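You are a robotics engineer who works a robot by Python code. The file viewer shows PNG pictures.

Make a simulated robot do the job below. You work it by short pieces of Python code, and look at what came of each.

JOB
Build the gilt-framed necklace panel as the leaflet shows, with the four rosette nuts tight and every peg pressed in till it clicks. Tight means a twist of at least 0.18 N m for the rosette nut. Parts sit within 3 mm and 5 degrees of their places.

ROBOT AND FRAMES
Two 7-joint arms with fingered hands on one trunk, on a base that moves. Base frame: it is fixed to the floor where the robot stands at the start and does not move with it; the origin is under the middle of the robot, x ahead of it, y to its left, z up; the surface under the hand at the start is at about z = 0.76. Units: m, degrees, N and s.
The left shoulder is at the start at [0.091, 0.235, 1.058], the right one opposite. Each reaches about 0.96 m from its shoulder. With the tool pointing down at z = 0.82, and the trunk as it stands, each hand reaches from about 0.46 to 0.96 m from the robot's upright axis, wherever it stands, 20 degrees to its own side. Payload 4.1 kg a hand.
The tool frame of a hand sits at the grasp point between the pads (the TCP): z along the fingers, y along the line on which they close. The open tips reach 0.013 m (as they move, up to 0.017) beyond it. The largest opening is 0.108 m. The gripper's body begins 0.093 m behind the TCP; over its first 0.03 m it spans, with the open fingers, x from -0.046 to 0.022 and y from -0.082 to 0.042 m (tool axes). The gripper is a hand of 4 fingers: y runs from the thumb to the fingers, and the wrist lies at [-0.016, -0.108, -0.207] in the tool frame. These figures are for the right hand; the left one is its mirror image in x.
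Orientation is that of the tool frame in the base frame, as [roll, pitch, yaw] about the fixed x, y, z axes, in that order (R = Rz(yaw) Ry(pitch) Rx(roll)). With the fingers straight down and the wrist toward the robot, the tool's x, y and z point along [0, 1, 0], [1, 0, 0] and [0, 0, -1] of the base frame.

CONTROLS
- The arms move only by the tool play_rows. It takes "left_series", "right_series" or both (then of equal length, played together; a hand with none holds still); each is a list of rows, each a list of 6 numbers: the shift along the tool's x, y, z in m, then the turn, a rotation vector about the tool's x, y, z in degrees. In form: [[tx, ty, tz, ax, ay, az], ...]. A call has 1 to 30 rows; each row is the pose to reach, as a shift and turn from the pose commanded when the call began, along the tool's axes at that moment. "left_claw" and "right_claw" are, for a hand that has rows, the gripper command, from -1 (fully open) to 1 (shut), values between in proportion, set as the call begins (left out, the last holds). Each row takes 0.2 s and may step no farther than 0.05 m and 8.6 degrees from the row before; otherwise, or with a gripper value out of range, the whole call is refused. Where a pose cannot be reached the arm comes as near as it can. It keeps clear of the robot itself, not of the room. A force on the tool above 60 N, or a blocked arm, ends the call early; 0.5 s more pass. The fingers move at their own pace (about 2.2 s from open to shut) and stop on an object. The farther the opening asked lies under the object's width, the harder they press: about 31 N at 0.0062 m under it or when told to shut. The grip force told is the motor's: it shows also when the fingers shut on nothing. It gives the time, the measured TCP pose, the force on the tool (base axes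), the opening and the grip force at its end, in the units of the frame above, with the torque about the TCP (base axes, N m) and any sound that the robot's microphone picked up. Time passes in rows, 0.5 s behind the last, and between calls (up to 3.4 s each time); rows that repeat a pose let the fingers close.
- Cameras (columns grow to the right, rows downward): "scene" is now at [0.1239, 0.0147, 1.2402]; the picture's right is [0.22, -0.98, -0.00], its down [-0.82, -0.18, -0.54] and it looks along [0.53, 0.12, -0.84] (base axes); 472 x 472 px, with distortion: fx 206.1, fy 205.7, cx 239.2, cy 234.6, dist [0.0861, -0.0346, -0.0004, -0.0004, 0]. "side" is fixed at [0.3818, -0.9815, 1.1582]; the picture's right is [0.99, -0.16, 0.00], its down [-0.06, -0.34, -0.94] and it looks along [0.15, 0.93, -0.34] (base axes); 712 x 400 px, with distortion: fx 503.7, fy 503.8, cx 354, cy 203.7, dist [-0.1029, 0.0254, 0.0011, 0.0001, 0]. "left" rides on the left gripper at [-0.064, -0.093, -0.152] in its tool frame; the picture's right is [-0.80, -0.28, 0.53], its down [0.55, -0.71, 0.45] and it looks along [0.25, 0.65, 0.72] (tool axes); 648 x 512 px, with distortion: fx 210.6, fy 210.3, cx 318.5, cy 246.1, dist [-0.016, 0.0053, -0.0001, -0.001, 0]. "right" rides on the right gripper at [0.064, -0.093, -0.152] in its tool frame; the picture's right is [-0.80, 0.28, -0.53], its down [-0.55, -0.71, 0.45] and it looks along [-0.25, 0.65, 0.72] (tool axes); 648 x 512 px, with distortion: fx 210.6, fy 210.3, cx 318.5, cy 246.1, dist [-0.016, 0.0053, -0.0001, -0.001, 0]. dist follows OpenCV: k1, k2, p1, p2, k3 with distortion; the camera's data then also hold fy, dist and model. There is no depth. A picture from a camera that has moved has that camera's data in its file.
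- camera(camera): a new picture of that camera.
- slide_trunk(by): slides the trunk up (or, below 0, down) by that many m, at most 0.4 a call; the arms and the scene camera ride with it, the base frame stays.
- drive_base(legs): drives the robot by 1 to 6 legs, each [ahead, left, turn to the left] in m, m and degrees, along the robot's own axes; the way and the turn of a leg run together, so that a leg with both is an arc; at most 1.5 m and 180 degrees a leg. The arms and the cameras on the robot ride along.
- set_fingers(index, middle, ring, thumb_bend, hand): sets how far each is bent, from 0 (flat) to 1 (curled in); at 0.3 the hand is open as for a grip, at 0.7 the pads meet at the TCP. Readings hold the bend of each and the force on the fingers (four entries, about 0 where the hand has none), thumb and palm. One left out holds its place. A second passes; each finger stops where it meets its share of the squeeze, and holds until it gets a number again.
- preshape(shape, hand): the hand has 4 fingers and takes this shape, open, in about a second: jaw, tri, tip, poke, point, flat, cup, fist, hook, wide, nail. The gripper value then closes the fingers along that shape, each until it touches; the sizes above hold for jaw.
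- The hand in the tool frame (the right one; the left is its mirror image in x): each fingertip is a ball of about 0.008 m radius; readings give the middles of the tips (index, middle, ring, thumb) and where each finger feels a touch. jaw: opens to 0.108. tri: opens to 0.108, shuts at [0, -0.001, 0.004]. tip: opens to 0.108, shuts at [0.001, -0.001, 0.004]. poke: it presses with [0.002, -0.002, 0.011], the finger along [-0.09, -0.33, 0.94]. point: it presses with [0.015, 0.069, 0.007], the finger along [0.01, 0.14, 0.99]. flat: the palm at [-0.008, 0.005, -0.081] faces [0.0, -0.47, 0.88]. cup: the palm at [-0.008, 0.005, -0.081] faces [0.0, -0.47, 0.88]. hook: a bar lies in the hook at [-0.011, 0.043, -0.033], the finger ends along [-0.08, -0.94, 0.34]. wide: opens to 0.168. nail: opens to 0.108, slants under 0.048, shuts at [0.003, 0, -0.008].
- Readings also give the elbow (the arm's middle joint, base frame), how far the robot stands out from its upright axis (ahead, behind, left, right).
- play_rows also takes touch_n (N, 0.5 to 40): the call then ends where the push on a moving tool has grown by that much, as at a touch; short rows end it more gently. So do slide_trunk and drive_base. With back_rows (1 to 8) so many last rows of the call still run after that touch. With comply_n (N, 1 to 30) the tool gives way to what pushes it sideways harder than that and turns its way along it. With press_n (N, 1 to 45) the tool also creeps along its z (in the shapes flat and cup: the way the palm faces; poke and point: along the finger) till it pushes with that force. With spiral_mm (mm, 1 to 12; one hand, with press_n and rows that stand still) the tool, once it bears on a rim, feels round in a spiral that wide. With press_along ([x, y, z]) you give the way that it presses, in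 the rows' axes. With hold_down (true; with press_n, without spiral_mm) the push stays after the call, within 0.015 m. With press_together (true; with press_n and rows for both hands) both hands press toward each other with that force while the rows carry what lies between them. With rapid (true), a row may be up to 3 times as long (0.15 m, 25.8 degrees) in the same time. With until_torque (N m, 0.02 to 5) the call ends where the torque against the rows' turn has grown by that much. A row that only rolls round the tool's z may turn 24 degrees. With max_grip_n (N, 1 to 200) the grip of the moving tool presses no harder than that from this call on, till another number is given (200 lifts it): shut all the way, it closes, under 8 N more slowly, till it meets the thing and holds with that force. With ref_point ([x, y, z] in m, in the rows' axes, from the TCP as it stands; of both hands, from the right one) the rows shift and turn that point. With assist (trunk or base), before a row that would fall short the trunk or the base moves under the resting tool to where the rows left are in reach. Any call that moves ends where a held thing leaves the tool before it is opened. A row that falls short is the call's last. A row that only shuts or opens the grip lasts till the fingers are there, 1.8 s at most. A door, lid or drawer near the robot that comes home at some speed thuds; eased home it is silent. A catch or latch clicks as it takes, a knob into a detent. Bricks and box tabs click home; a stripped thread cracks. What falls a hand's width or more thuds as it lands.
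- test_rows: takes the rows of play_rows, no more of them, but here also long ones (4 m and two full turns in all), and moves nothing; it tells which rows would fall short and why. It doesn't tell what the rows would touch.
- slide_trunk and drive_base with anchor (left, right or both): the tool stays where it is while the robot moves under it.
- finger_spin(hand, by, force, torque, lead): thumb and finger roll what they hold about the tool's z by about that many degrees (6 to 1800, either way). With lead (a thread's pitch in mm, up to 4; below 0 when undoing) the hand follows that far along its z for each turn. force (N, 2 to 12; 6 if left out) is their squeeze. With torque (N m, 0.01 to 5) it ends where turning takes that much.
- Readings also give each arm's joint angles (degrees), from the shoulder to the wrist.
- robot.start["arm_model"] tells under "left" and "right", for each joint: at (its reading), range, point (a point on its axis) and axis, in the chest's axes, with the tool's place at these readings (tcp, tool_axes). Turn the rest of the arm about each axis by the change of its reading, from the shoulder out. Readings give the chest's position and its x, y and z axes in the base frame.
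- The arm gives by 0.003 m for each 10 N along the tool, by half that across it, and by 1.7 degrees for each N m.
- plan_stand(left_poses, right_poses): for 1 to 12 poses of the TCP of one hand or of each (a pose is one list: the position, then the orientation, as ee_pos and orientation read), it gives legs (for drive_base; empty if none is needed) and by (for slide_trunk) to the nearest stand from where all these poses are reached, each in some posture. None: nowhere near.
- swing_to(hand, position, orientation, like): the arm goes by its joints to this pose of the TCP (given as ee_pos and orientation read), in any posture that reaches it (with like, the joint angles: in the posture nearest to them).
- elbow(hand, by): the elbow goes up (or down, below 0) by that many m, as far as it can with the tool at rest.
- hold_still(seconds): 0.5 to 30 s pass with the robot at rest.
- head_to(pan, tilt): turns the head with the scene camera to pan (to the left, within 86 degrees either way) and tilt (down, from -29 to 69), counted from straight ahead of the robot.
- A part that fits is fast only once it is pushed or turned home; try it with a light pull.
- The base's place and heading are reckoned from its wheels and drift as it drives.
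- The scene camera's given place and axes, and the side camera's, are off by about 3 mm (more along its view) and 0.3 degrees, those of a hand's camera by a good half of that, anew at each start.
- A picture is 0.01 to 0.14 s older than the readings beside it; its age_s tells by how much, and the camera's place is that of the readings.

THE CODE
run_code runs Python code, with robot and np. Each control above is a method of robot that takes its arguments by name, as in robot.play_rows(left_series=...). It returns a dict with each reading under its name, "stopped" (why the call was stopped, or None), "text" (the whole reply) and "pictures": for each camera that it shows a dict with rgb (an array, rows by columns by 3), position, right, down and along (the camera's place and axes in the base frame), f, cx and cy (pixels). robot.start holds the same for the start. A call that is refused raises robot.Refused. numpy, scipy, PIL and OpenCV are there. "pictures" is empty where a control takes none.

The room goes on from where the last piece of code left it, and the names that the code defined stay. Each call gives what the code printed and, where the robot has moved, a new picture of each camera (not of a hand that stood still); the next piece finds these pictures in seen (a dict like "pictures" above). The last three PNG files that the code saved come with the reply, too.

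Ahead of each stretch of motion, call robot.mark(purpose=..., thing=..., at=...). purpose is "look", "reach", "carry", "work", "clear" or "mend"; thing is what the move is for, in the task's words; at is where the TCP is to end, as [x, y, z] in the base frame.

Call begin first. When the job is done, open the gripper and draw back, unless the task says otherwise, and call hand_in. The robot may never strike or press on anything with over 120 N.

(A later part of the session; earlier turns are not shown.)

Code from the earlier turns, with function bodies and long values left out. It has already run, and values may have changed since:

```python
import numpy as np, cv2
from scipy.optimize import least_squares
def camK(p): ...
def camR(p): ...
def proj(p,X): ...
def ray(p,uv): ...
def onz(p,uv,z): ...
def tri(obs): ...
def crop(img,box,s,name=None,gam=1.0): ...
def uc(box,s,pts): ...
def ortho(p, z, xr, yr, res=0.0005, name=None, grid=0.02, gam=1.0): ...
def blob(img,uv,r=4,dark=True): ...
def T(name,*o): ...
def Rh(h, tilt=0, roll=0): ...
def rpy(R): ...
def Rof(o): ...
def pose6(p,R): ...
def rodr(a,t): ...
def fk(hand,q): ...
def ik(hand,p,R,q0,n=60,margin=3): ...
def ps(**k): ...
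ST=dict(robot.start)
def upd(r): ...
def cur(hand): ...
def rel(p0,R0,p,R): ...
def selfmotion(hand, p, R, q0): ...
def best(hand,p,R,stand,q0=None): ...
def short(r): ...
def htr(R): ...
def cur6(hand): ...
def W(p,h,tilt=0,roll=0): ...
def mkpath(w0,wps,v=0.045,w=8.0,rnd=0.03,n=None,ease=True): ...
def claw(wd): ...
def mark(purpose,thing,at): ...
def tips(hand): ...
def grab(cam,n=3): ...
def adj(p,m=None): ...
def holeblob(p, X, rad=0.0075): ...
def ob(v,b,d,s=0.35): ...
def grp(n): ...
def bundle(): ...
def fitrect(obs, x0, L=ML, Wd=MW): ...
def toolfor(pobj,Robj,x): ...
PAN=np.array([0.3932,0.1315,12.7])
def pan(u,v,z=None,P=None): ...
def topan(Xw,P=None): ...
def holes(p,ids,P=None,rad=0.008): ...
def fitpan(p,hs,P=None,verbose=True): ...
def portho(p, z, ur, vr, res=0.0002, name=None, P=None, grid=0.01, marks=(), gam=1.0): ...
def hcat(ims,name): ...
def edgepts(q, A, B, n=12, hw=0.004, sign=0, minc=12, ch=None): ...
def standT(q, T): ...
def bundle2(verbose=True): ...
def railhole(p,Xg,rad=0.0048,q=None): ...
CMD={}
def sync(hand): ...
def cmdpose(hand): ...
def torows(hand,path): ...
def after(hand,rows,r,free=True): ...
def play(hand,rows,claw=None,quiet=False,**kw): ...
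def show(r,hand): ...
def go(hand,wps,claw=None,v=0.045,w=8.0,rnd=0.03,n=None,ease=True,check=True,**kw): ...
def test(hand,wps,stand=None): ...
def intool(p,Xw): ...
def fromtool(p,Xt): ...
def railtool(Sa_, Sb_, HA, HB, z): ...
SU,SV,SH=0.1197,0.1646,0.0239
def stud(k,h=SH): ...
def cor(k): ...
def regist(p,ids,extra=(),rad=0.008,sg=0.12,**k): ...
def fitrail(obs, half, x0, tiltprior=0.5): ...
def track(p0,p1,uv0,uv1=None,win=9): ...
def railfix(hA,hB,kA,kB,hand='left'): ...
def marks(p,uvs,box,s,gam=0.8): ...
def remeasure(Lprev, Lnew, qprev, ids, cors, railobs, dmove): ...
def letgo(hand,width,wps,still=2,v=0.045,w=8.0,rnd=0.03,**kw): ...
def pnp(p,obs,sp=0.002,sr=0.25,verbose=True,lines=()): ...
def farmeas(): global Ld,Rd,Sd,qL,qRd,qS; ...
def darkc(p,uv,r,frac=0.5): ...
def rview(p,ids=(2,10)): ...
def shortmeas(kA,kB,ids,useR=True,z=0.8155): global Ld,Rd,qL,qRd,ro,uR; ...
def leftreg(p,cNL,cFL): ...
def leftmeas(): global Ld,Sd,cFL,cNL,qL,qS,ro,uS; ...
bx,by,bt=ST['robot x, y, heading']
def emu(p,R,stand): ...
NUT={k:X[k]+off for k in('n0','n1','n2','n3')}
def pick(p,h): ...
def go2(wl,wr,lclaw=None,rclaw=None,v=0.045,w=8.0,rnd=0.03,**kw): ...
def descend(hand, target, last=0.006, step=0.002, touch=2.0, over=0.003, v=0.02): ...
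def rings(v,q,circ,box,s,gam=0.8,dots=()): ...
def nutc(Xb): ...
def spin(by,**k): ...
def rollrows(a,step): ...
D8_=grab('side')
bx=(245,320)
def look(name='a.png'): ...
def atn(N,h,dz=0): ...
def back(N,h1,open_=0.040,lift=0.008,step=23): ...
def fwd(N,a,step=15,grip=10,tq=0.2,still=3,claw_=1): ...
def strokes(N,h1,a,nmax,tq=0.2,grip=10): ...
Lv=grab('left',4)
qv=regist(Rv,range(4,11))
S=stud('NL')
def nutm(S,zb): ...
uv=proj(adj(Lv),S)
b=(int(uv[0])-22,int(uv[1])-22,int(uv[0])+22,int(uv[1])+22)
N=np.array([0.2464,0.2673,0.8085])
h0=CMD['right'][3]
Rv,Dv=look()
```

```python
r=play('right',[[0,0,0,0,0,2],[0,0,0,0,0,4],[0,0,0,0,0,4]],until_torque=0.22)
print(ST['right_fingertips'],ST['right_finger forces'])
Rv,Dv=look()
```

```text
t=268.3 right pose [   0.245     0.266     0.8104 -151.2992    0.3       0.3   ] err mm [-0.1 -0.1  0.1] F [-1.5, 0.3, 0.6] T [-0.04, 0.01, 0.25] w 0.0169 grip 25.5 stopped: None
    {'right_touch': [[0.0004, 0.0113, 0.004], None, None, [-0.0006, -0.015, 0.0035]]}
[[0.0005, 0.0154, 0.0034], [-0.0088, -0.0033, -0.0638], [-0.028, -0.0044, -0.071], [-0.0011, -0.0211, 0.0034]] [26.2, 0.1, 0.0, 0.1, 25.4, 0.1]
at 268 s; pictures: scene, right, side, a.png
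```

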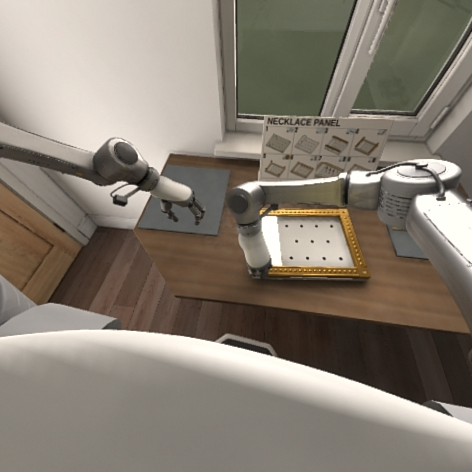

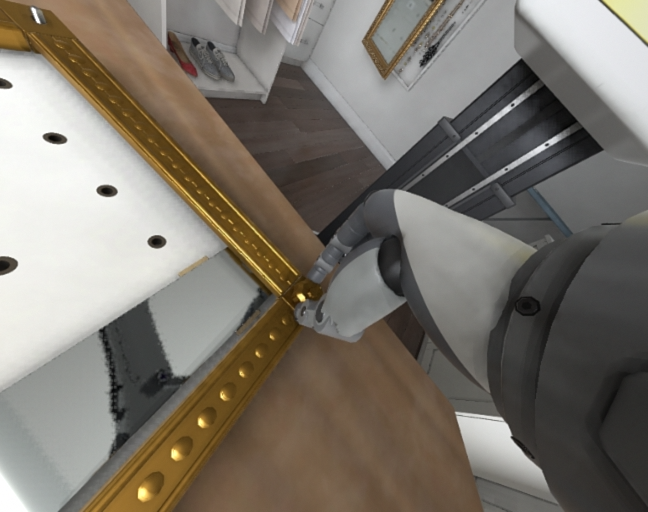

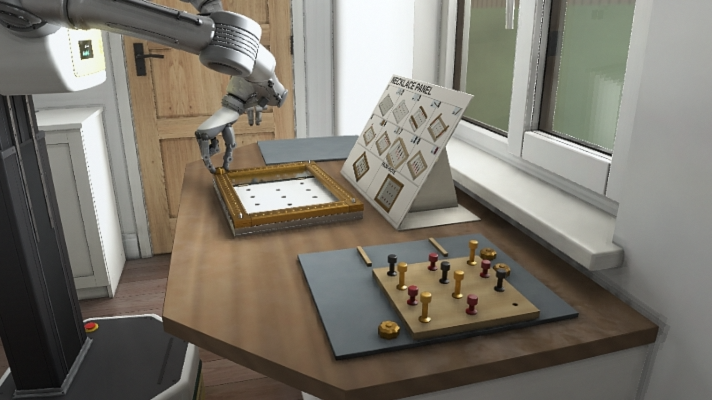

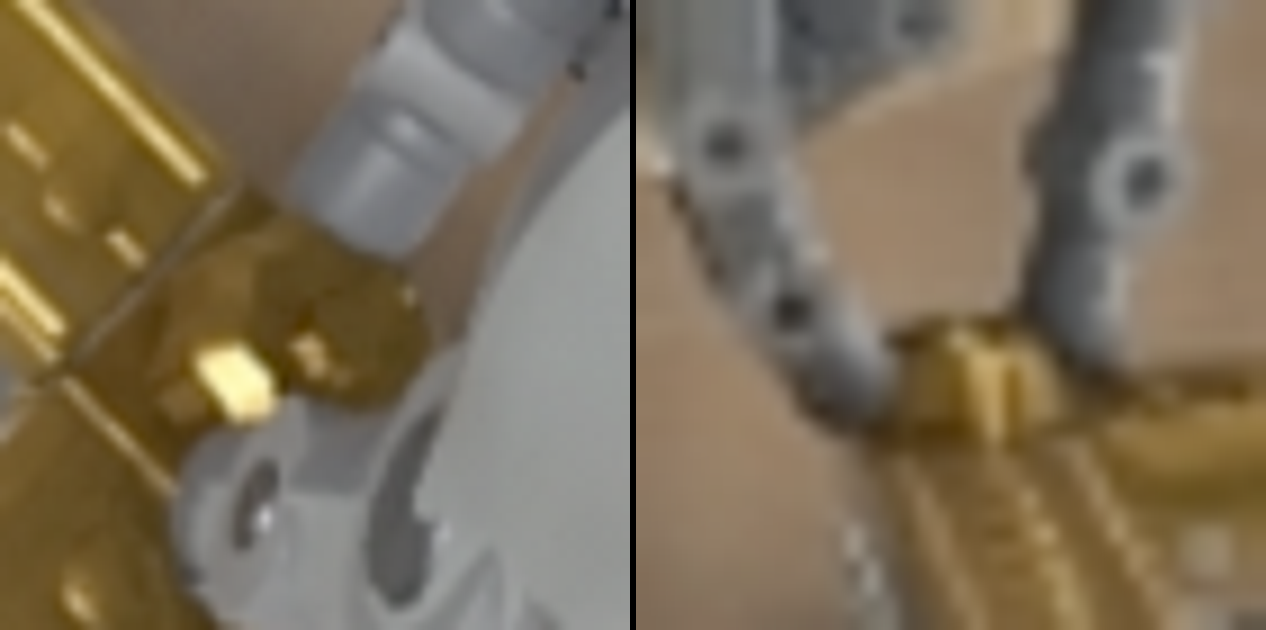

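```python
Sv=grab('scene'); Lv=grab('left')
Pr=fitpan(Rv,holes(Rv,[7,8,9])); Pl=fitpan(Lv,holes(Lv,range(11))); Ps=fitpan(Sv,holes(Sv,range(11)))
q=adj(D8_)
Ls=np.array([onz(q,uc((370,312),14,(p[0]-776,p[1])),0.777) for p in [(890,208),(1197,222),(1048,303),(1152,280),(925,272)]])
s=least_squares(lambda x:np.hypot(*(Ls[:,:2]-x[:2]).T)-0.0145,[0.52,-0.44]); print(s.x)
an=np.degrees(np.arctan2(*(Ls[:,:2]-s.x[:2]).T[::-1])); print(an, an%45)
F=stud('FL'); F[2]=0.81; print(F)
n1=NUT['n1'].copy(); n1[2]=0.782
w=[(np.array([0.245,0.266,0.85]),Rh(-145)),(n1+[0,0,0.07],Rh(-75)),(n1,Rh(-75)),(n1+[0,0,0.07],Rh(-75)),(F+[0,0,0.04],Rh(40)),(F,Rh(45)),(F,Rh(0)),(F,Rh(-45)),(F,Rh(-90)),(F,Rh(-110)),(F,Rh(-135))]
print(test('right',w)['text'])
```

```text
right [ 0.3953  0.1332 11.8196] [7, 8, 9] res mm [ 0.06 -0.28 -0.01  0.01 -0.05  0.27]
left [ 0.3998  0.1309 11.4501] [0, 1, 2, 3, 4, 5, 6, 7, 8, 9, 10] res mm [ 0.07 -0.21 -0.03  0.34 -0.81  0.88 -1.15  0.37  0.27 -0.54 -0.04  0.47 -0.56  0.15  1.17 -0.59  0.78 -0.66  0.27  0.19  0.03 -0.39]
scene [ 0.396   0.1325 11.7964] [0, 1, 2, 3, 4, 5, 6, 7, 8, 9, 10] res mm [-0.06 -0.76 -0.17 -0.05 -0.34  0.05 -0.46  0.37 -0.05 -0.21  0.33  0.23 -0.17  0.2   0.03 -0.12  0.29 -0.2   0.38  0.23  0.24  0.26]
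[ 0.5194 -0.4365]
[ 165.466   -14.4793 -100.7459  -57.5648 -150.6269] [30.466  30.5207 34.2541 32.4352 29.3731]
[0.4782 0.3177 0.81  ]
right hand would fall short: row 7, 11 (row 7: joint 3 at its end (1 is at the shoulder); short by 0.002 m and 209.0 degrees; the last pose is in reach with the trunk moved by -0.1 m; with assist the robot looks for a place from which the rows are in reach)
right fingertips at the last pose, as now bent (base frame): [[0.468, 0.307, 0.806], [0.474, 0.326, 0.874], [0.462, 0.341, 0.881], [0.492, 0.333, 0.807]]
at 268 s; pictures: scene, side
```

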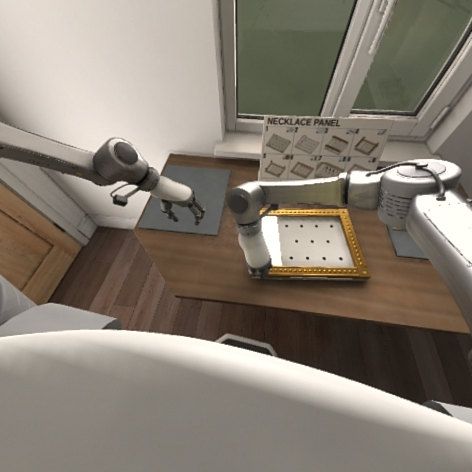

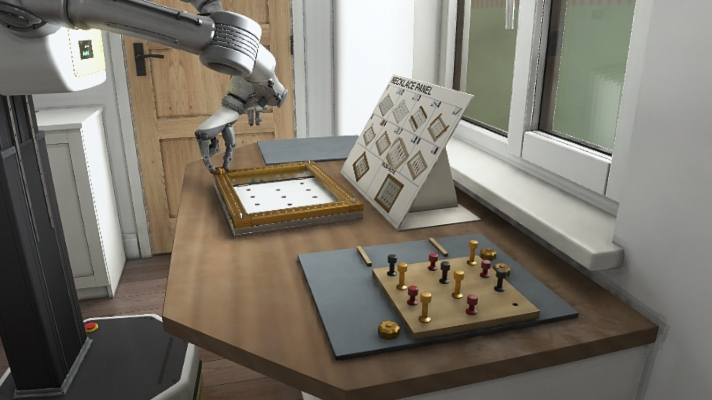

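```python
def test2(hand,wps,stand=None):
    p0,R0=cmdpose(hand); h0=CMD[hand][3]; rows=[]
    for p,h in wps:
        if stand is not None:
            p,_=emu(p,Rh(h),stand); h=h+bt-stand[2]
        rows.append([float(x) for x in np.r_[R0.T@(np.asarray(p)-p0),R0.T@np.array([0,0,h-h0])]])
    return robot.test_rows(**{hand+'_series':rows})['text'].split('\n')[0]
PAN[:]=[0.3957,0.1328,11.8]; F=stud('FL'); F[2]=0.81
base=[(np.array([0.245,0.266,0.85]),-145),(n1+[0,0,0.07],-81),(n1,-81),(n1+[0,0,0.07],-81),(F+[0,0,0.04],40)]
print(test2('right',base+[(F,h) for h in (45,0,-45,-90,-110,-120,-135)]))
print(test2('right',base+[(F,h) for h in (45,55,65,75,85,95)]))
print(test2('right',base+[(F,h) for h in (45,-90,45,-90,45,-90)]))
print(ST['right_joint angles'],bx,by,bt)
```

```text
right hand would fall short: row 10, 11, 12 (row 10: joint 4 at its end (1 is at the shoulder); short by 0.0 m and 3.0 degrees; the last pose is in reach with the trunk moved by -0.1 m; with assist the robot looks for a place from which the rows are in reach)
every row is in reach
every row is in reach
[74.1, 17.3, -92.8, 82.0, -74.8, 91.8, 48.3] (245, 320) 0.257 -0.4
at 268 s; pictures: scene, side
```

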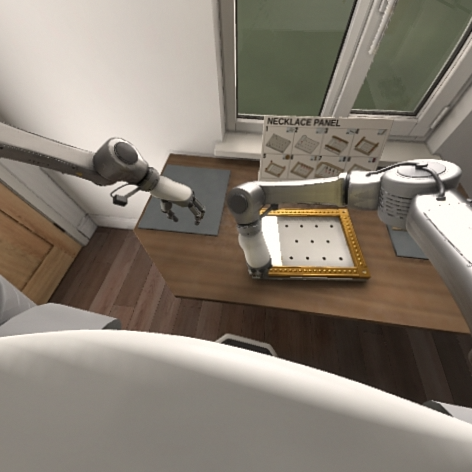

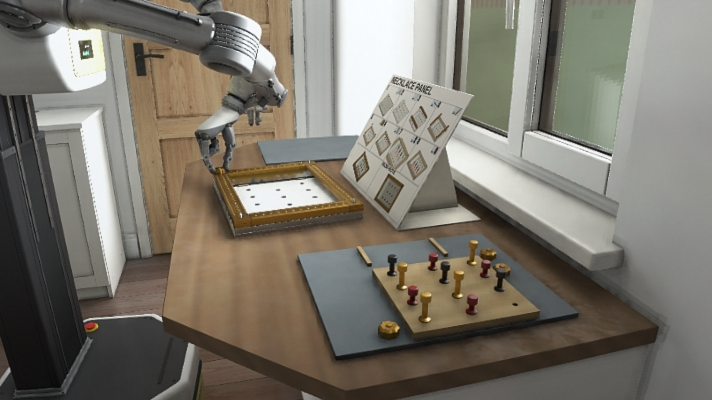

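```python
bx=-0.148
c=CMD['right'].copy()
mark('clear','rosette nut',[c[0],c[1],0.83])
n1=NUT['n1']+[-0.001,-0.0005,0]
t=atn([n1[0],n1[1],0.798],-81)
path=[c,c,c+[0,0,0.005,0,0,0],c+[0,0,0.018,0,0,0]]
r=play('right',torows('right',path),claw(0.040),max_grip_n=8)
mark('reach','rosette nut',[t[0],t[1],0.782])
r=go('right',[W([c[0]+0.01,c[1]-0.025,0.855],-146),W([t[0]-0.012,t[1]+0.02,0.85],-84),W([t[0],t[1],0.83],-81),t],v=0.048)
Rv,Dv=look(); Rn=Rv
print(ST['right_joint angles'],ST['right_fingertips'])
```

```text
t=270.6 right pose [   0.2442    0.2668    0.8296 -151.699     0.4       0.3   ] err mm [-0.9  0.7  1.3] F [0.2, 0.7, 0.0] T [0.02, -0.03, 0.0] w 0.042 grip 0.1 stopped: None
t=274.6 right pose [  0.5185  -0.4443   0.7949 -81.2007   0.4     -0.2   ] err mm [-3.4 -2.1 -3.1] F [0.5, -0.5, -0.5] T [0.04, -0.03, 0.01] w 0.042 grip 0.1 stopped: None
[63.6, 60.7, -96.4, 32.0, -100.3, 52.8, -99.6] [[0.0005, 0.0282, 0.0042], [-0.0089, -0.0045, -0.0514], [-0.0261, -0.0074, -0.0599], [-0.0019, -0.0274, 0.0025]]
at 275 s; pictures: scene, right, side, a.png
```

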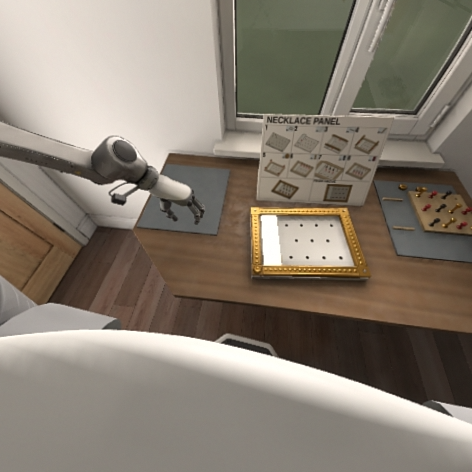

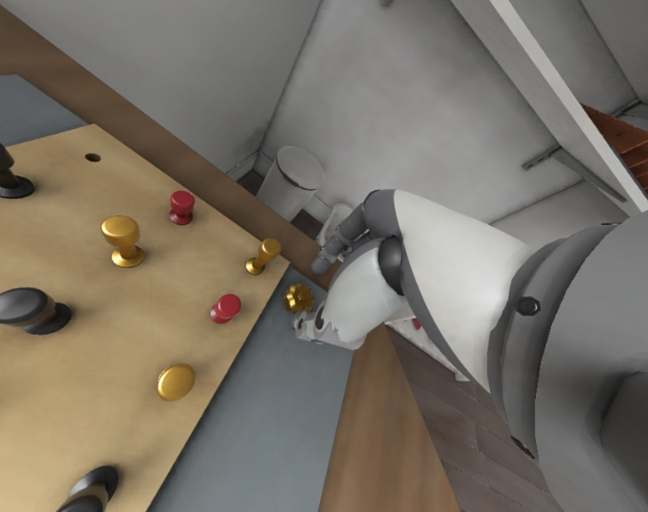

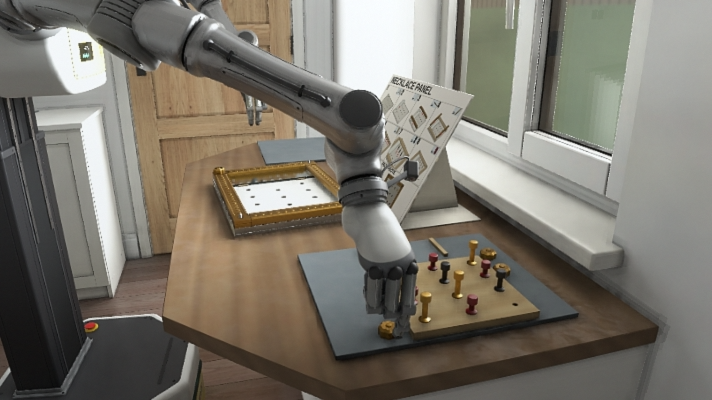

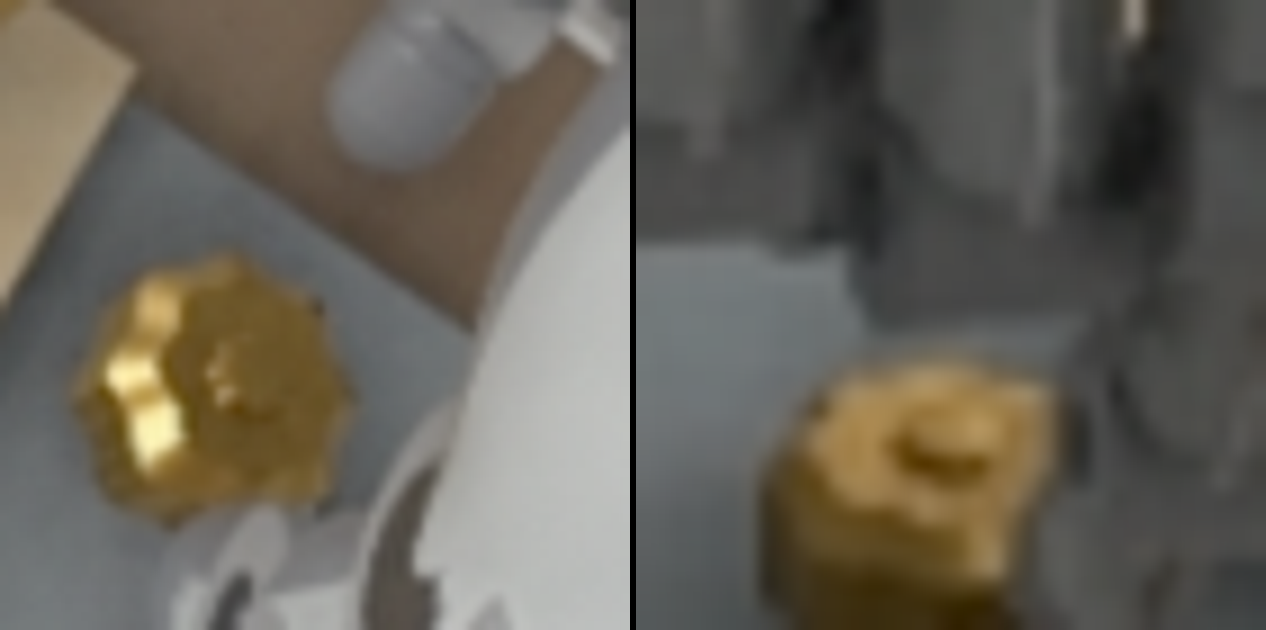

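```python
def nutfix(v,uv,zb=0.7816):
    q=adj(v); Xt=intool(v,onz(q,uv,zb)); ref=intool(v,onz(q,np.array([313.6,290.3]),v['tcp'][2]-0.0004))
    d=v['Rt']@np.r_[Xt[:2]-ref[:2],0]; print('nut in tool',np.round(Xt*1e3,1),'ref',np.round(ref*1e3,1),'move',np.round(d*1e3,1),'-> tcp',np.round(v['tcp']+d,4)); return d
d=nutfix(Rn,uc((275,255),9,(255,372)))
q=adj(Rn); Ls=np.array([onz(q,uc((275,255),9,p),0.777) for p in [(232,252),(320,300),(357,405),(140,465),(105,375)]])
s=least_squares(lambda x:np.hypot(*(Ls[:,:2]-x[:2]).T)-0.0145,[0.52,-0.44]); print(s.x)
an=np.degrees(np.arctan2(*(Ls[:,:2]-s.x[:2]).T[::-1])); print(an%45)
```

```text
nut in tool [ 0.9 -2.4 13.3] ref [-1.9  0.7  0.4] move [2.3 3.6 0. ] -> tcp [ 0.5208 -0.4407  0.7949]
[ 0.5187 -0.4419]
[33.7014 32.0488 29.0901 27.8236 35.0476]
at 275 s; pictures: none, as the robot has not moved
```

```python
want=np.array([0.5190,-0.4418])
c=np.array([0.5208,-0.4408])
rows=torows('right',[W([c[0],c[1],z],-81) for z in (0.793,0.789,0.786,0.784,0.7825,0.781,0.7795,0.778)])
r=play('right',rows,claw(0.038),touch_n=2.0)
print('off',np.round((cur6('right')[:2]-want)*1e3,1))
Rv,Dv=look()
```

```text
t=276.3 right pose [  0.5181  -0.4436   0.7807 -81.2002   0.2     -0.1   ] err mm [0. 0. 0.] F [0.0, 0.2, -0.1] T [0.0, -0.02, -0.05] w 0.0381 grip 0.1 stopped: stopped in row 6 (right hand): the force on the tool changed by as much as was asked; the commanded pose now lies on the row's line, as far along as the tool got
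off [-0.9 -1.8]
at 276 s; pictures: scene, right, side, a.png
```

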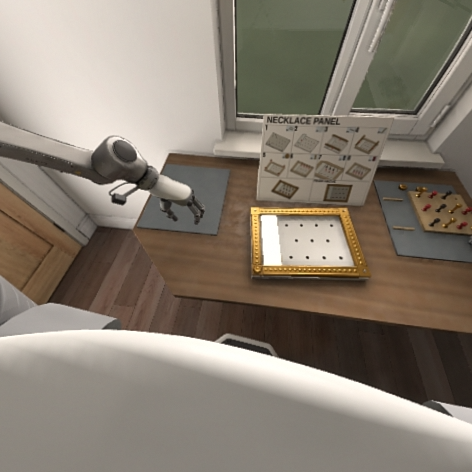

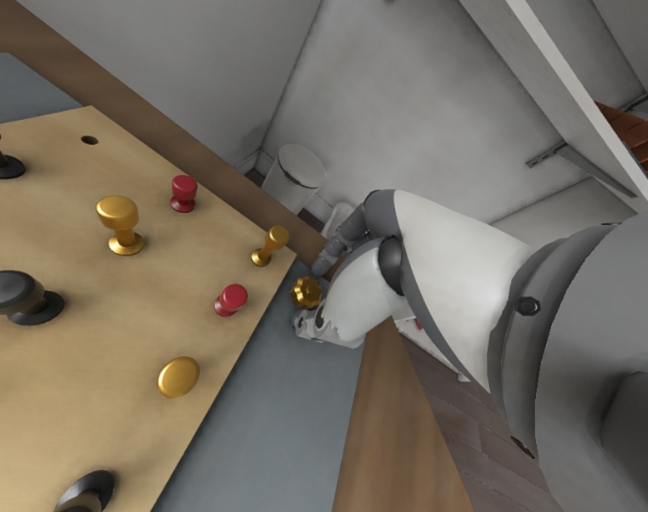

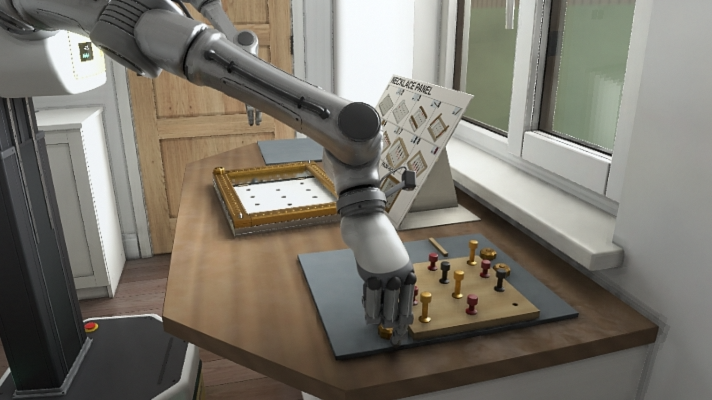

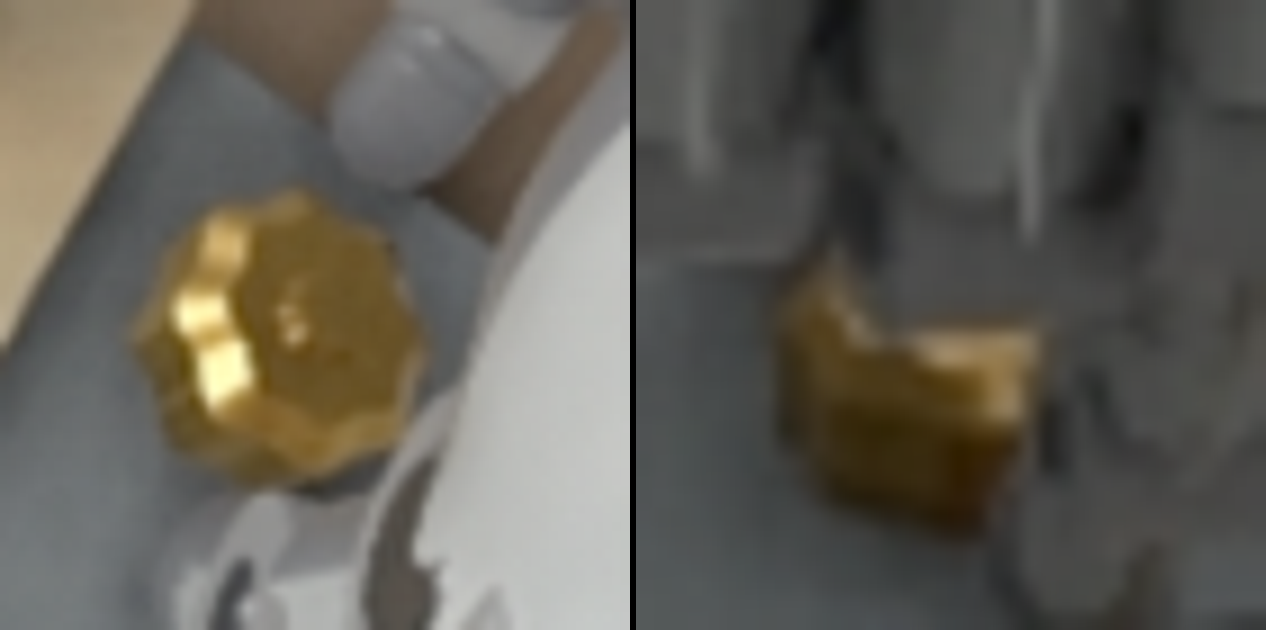

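```python
r=play('right',[[0.0014,-0.0007,0,0,0,0]]*3,1,max_grip_n=8)
print(ST['right_fingertips'],ST['right_finger forces'])
Rg=grab('right')
if 0.018<ST['right_width']<0.027:
    sFL=stud('FL'); mark('carry','rosette nut',[sFL[0],sFL[1],0.813])
    c=CMD['right'].copy()
    r=play('right',torows('right',[c+[-0.15*z,0,z,0,0,0] for z in (0.004,0.011,0.019,0.028)]))
    print(ST['right_fingertips'],ST['right_finger forces'])
Rv=grab('right')
hcat([crop(Rg['rgb'],(275,255,345,325),9,gam=0.7),crop(Rv['rgb'],(275,255,345,325),9,gam=0.7)],'a.png')
```

```text
t=277.3 right pose [  0.5185  -0.441    0.781  -81.2003   0.4     -0.1   ] err mm [-0.9  1.7  0.3] F [-0.7, 0.0, 0.8] T [0.04, 0.05, 0.02] w 0.0314 grip 0.1 stopped: None
    {'right_mean force': [-0.58, -0.28, 1.59], 'right_touch': [[0.0018, 0.0285, 0.0124], None, None, [0.0025, -0.0228, 0.0132]]}
[[0.0008, 0.0272, 0.0053], [-0.0089, -0.0045, -0.0514], [-0.0261, -0.0074, -0.0599], [-0.0013, -0.02, 0.0032]] [0.5, 0.0, 0.0, 0.1, 1.9, 0.0]
at 277 s; pictures: scene, right, side, a.png
```

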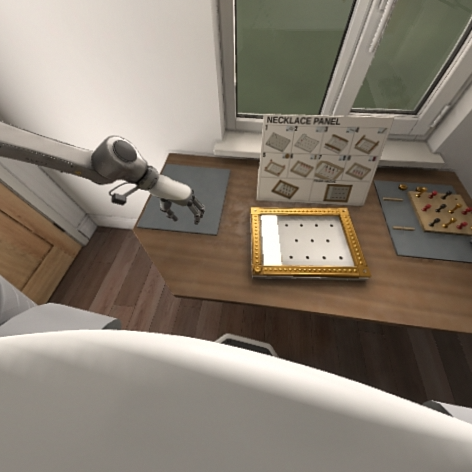

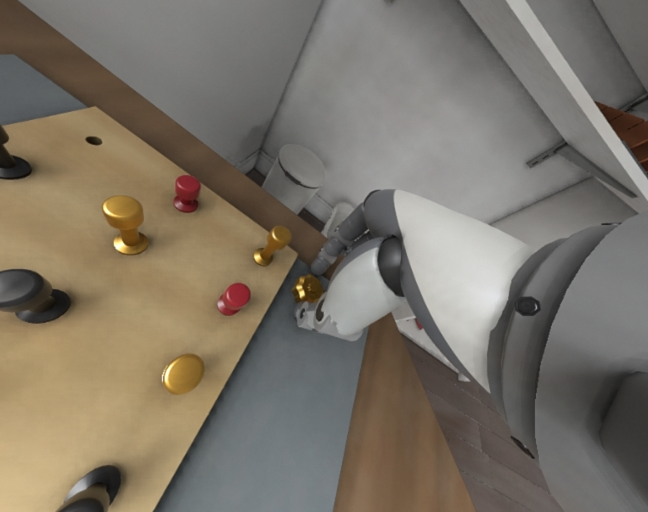

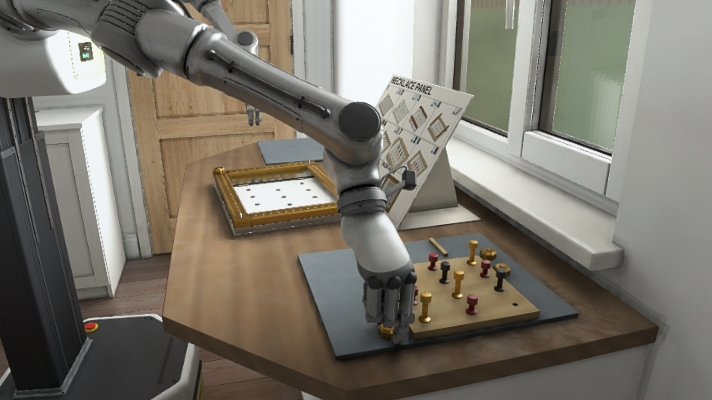

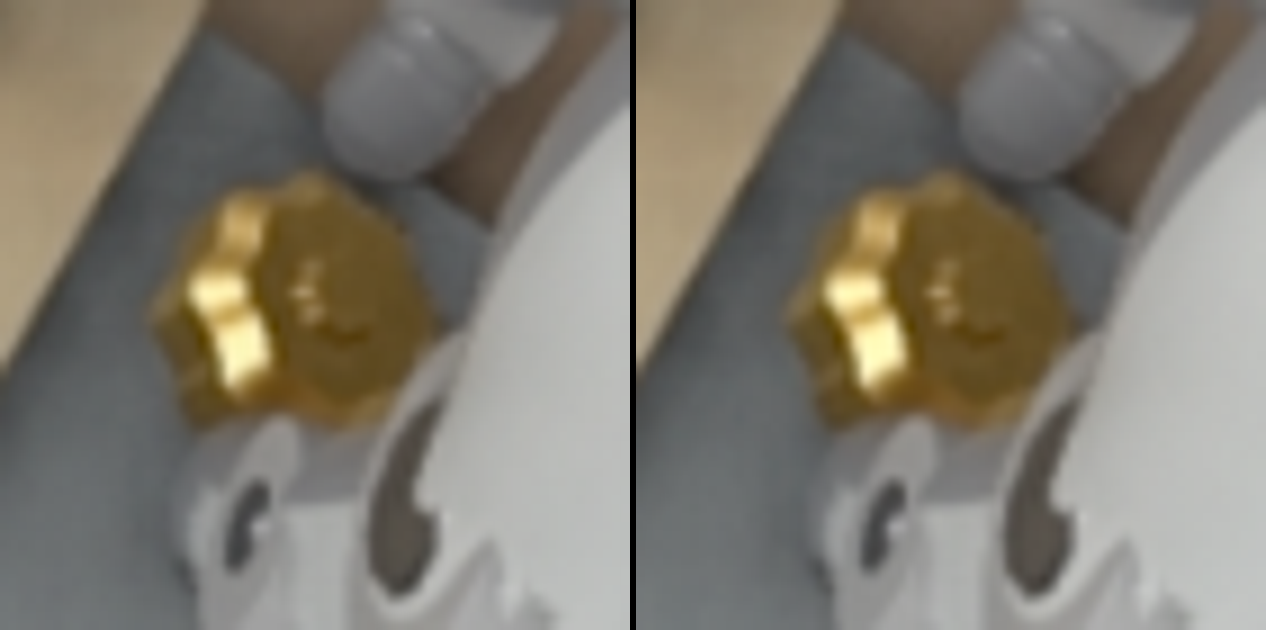

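```python
r=play('right',[[0,0,-0.0008,0,0,0]]*3,1,max_grip_n=8)
print(ST['right_fingertips'],ST['right_finger forces'])
Rg=grab('right'); Dv=grab('side')
hcat([crop(Rg['rgb'],(275,255,345,325),9,gam=0.7),crop(Dv['rgb'],(365,300,425,355),11.4,gam=0.7)],'a.png')
```

```text
t=278.4 right pose [  0.5188  -0.4414   0.7807 -81.1005   0.3     -0.2   ] err mm [-0.6  1.3 -0.8] F [1.0, -1.1, 1.7] T [-0.06, -0.04, 0.01] w 0.0257 grip 8.3 stopped: None
    {'right_mean force': [-0.17, 0.36, 1.59], 'right_touch': [[0.0014, 0.0232, 0.0062], None, None, [0.0, -0.0054, 0.0034]]}
[[-0.0002, 0.0263, 0.0036], [-0.0084, -0.0039, -0.052], [-0.0269, -0.0071, -0.0609], [-0.0003, -0.012, 0.0034]] [5.8, 0.0, 0.0, 0.1, 4.0, 0.0]
at 278 s; pictures: scene, right, side, a.png
```

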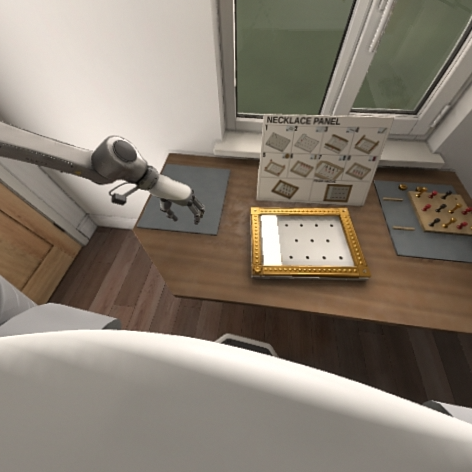

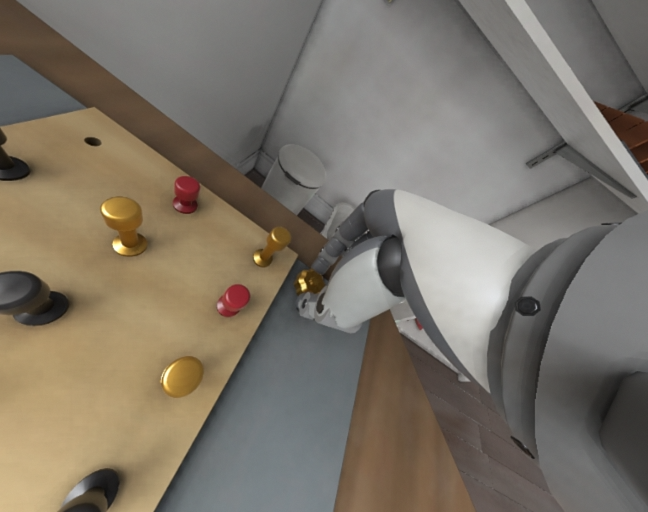

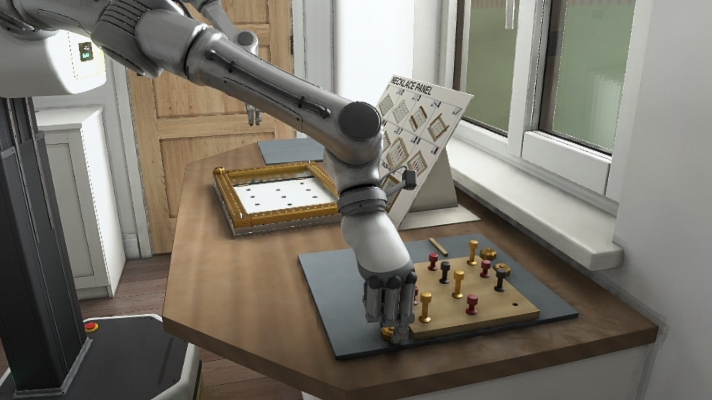

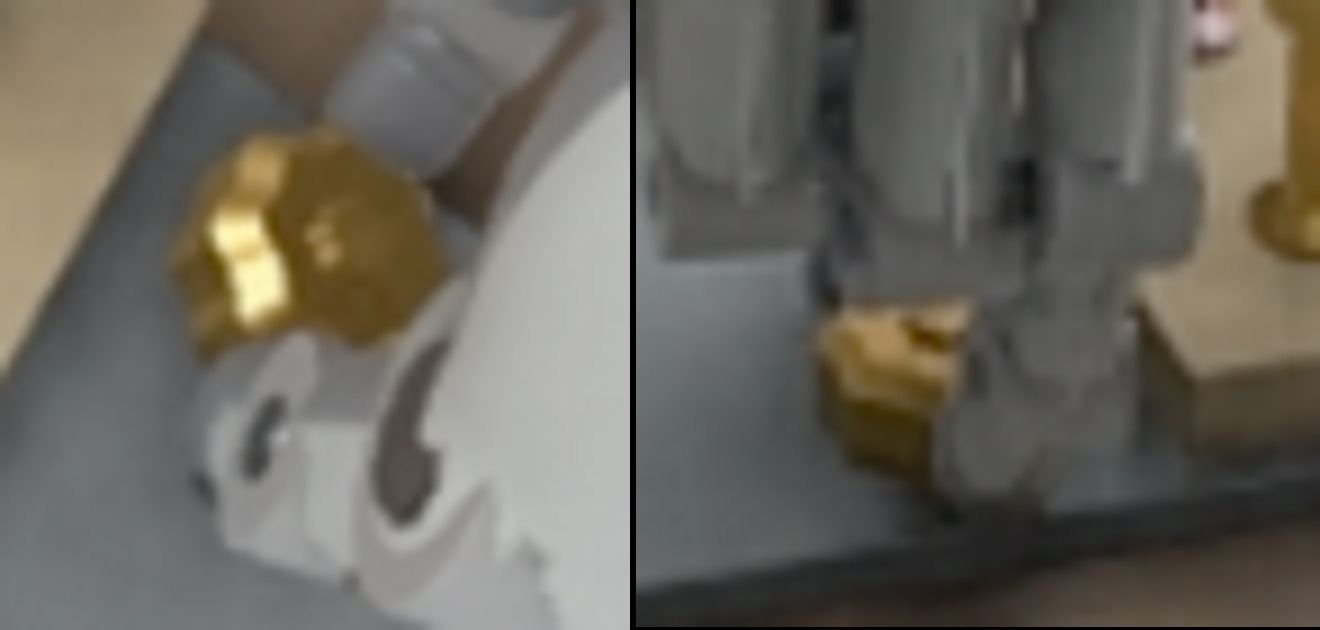

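```python
sFL=stud('FL'); mark('carry','rosette nut',[sFL[0],sFL[1],0.813])
c=CMD['right'].copy()
r=play('right',torows('right',[c+[-0.15*z,0,z,0,0,0] for z in (0.004,0.011,0.019,0.028)]))
print(ST['right_fingertips'],ST['right_finger forces'])
Rv=grab('right'); Dv=grab('side')
hcat([crop(Rv['rgb'],(275,255,345,325),9,gam=0.7),crop(Dv['rgb'],(365,285,425,340),11.4,gam=0.7)],'a.png')
```

```text
t=280.4 right pose [  0.5139  -0.44     0.8118 -81.1005   0.3     -0.2   ] err mm [-1.3  2.7  2.3] F [0.0, -0.8, 0.0] T [0.0, -0.03, -0.04] w 0.0232 grip 7.7 stopped: None
    {'right_touch': [[0.0003, 0.0199, 0.0041], None, None, [-0.0001, -0.0062, 0.0033]]}
[[0.0, 0.0254, 0.0038], [-0.0092, -0.0028, -0.0641], [-0.0275, -0.005, -0.0714], [-0.0005, -0.0131, 0.0041]] [6.5, 0.0, 0.1, 0.1, 6.5, 0.0]
at 280 s; pictures: scene, right, side, a.png
```

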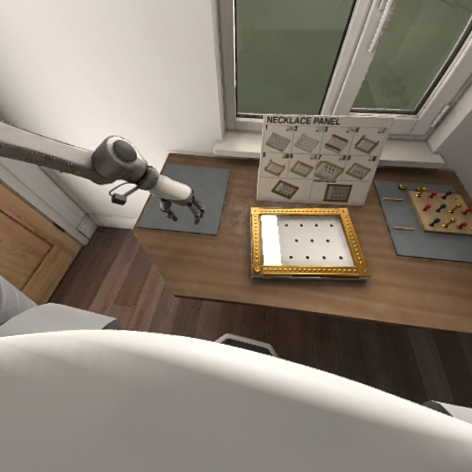

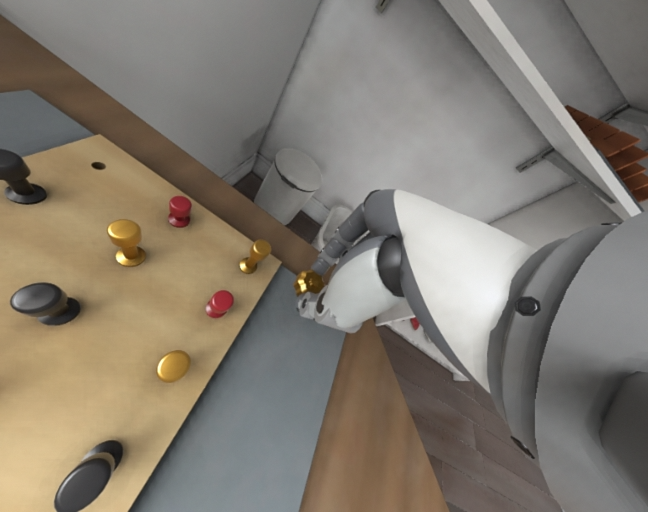

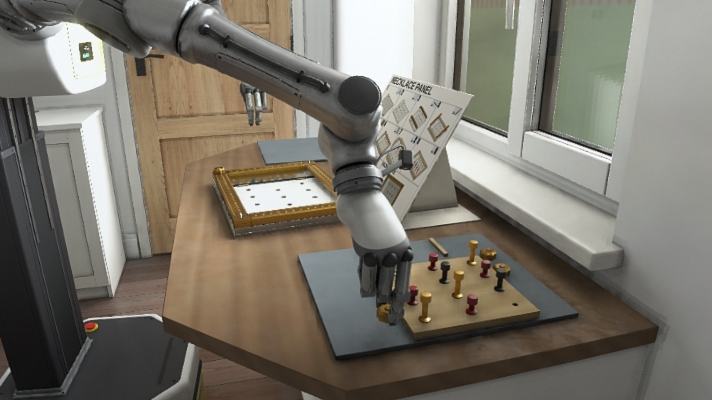

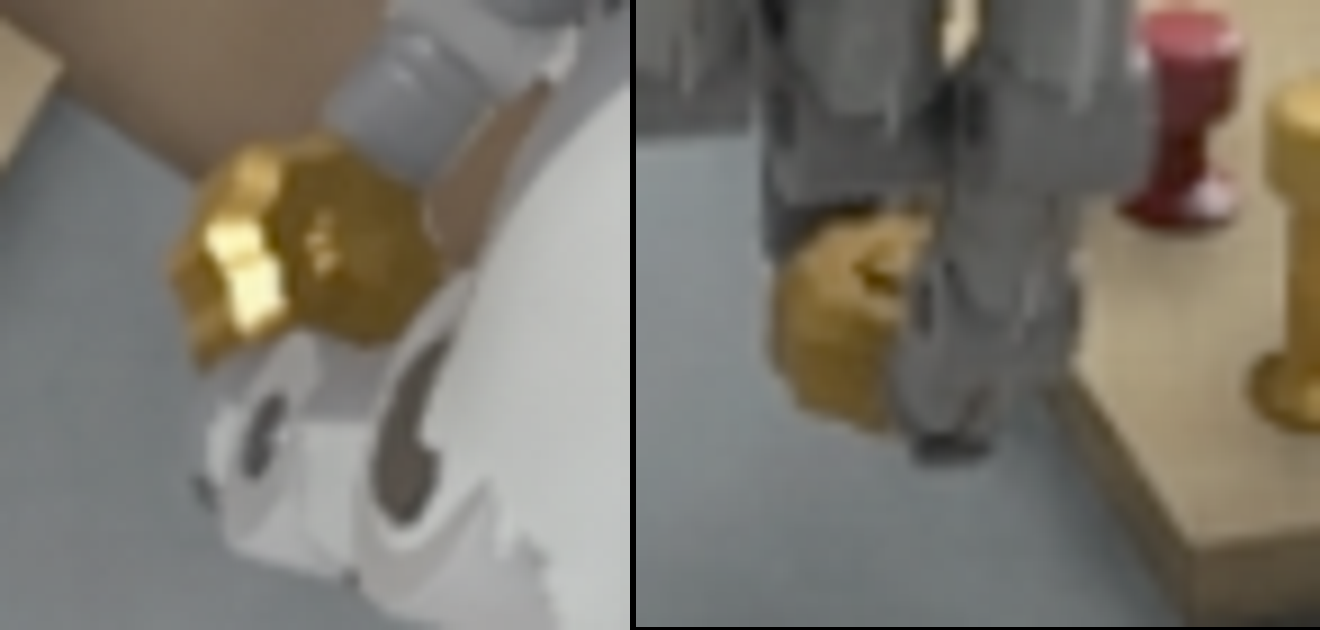

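```python
NC=np.array([0.0,0.0065,0.0]); hN=92
tgt=sFL-Rh(hN)@NC+[0.0005,-0.0012,0]; tgt[2]=0.825
c=CMD['right']
r=go('right',[W([c[0]-0.012,c[1]+0.02,0.855],-74),W([tgt[0]-0.005,tgt[1]-0.03,0.85],hN-5),W(tgt,hN)],v=0.048,w=8.4)
print(ST['right_fingertips'],ST['right_finger forces'],ST['right_joint angles'])
Rv=grab('right'); Dv=grab('side'); Lv=grab('left'); Sv=grab('scene')
uv2=proj(adj(Dv),sFL); b2=(int(uv2[0])-15,int(uv2[1])-19,int(uv2[0])+15,int(uv2[1])+11); print(b2)
uv=proj(adj(Lv),sFL); b=(int(uv[0])-25,int(uv[1])-30,int(uv[0])+25,int(uv[1])+20); print(b)
hcat([crop(Rv['rgb'],(275,255,345,325),8,gam=0.7),marks(Dv,[uv2],b2,18),marks(Lv,[uv],b,11)],'a.png')
```

```text
t=286.7 right pose [ 0.4816  0.3132  0.8263 91.7002 -0.2    -0.1   ] err mm [1.7 2.5 1.3] F [0.8, 0.7, 0.4] T [0.04, 0.03, 0.01] w 0.0224 grip 8.2 stopped: None
    {'right_touch': [[0.0013, 0.019, 0.004], None, None, [-0.0001, -0.0074, 0.0032]]}
[[0.0006, 0.0247, 0.0044], [-0.0092, -0.0028, -0.0641], [-0.0275, -0.005, -0.0714], [-0.0005, -0.0131, 0.0041]] [6.4, 0.1, 0.1, 0.1, 6.3, 0.0] [107.4, 8.5, -142.9, 64.7, -144.2, -34.6, -104.6]
(295, 141, 325, 171)
(243, 198, 293, 248)
at 287 s; pictures: scene, right, side, a.png
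```

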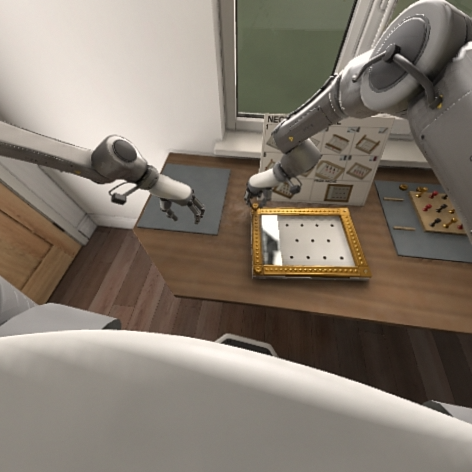

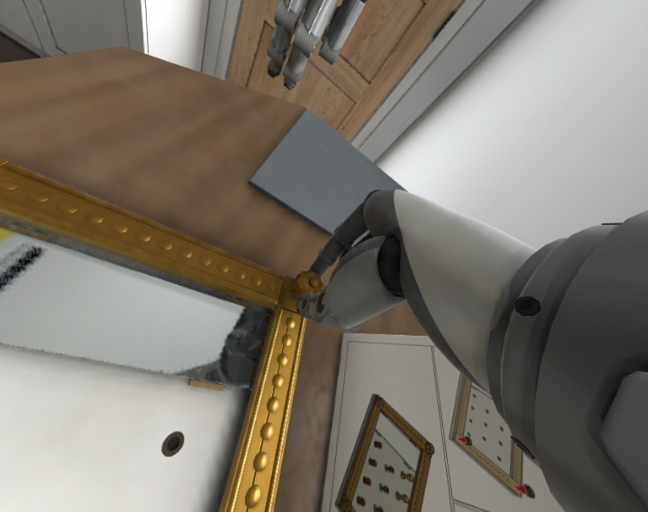

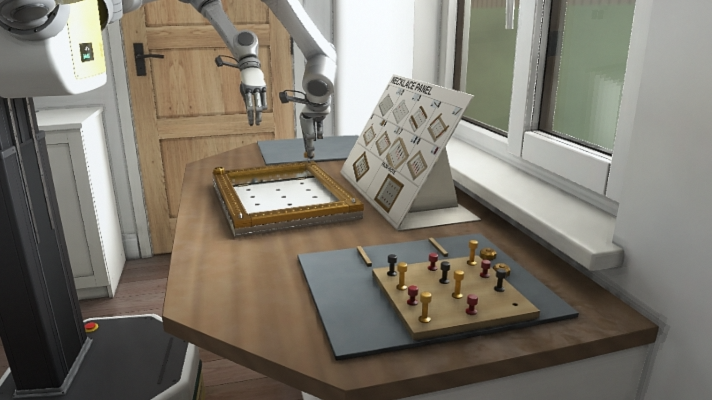

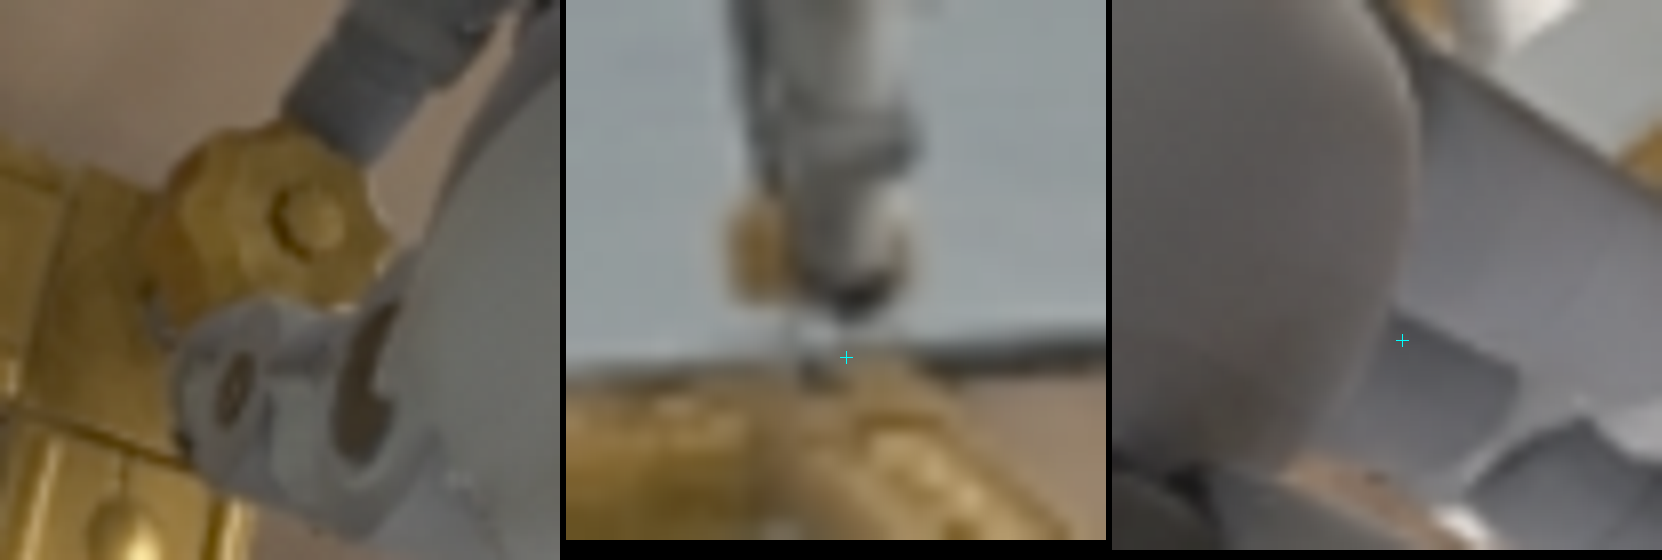

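```python
qS=regist(Sv,range(11),sp=0.004,sr=0.4)
qR=regist(Rv,[0])
uvb=uc((275,255),8,(315,218))
for z in (0.824,0.825,0.826,0.827): print(z,np.round((onz(qR,uvb,z)-sFL)*1e3,2),np.round((onz(adj(Rv),uvb,z)-sFL)*1e3,2))
blk=[pan(SU+a*0.016,SV+b*0.016,0.7957) for a,b in((-1,-1),(-1,1),(1,-1),(1,1))]
st=[(stud('FL'),0.003,(255,0,0)),(stud('FL',0.016),0.003,(255,0,0))]
uv=proj(qS,sFL); b=(int(uv[0])-15,int(uv[1])-17,int(uv[0])+15,int(uv[1])+13)
hcat([rings(Rv,qR,st,(265,260,335,330),11,gam=0.6,dots=blk),rings(Sv,qS,st,b,25,gam=0.8,dots=blk)],'a.png')
```

```text
scene pnp shift mm [-0.13  0.08 -2.33] rot [-0.03 -0.09  0.01] res px [ 0.    0.01 -0.04  0.01  0.03 -0.01  0.   -0.03  0.03 -0.    0.04 -0.03  0.08  0.06  0.03  0.01 -0.1   0.04  0.02  0.02 -0.11 -0.08] lines/sig []
  holes [0, 1, 2, 3, 4, 5, 6, 7, 8, 9, 10]
right pnp shift mm [-0.93 -1.16  0.02] rot [-0.06  0.05 -0.01] res px [-0.  0.] lines/sig []
  holes [0]
0.824 [ 1.98  5.09 20.5 ] [ 3.05  6.5  20.5 ]
0.825 [ 1.6   4.43 21.5 ] [ 2.67  5.84 21.5 ]
0.826 [ 1.22  3.77 22.5 ] [ 2.29  5.17 22.5 ]
0.827 [ 0.84  3.1  23.5 ] [ 1.91  4.51 23.5 ]
at 287 s; pictures: a.png
```

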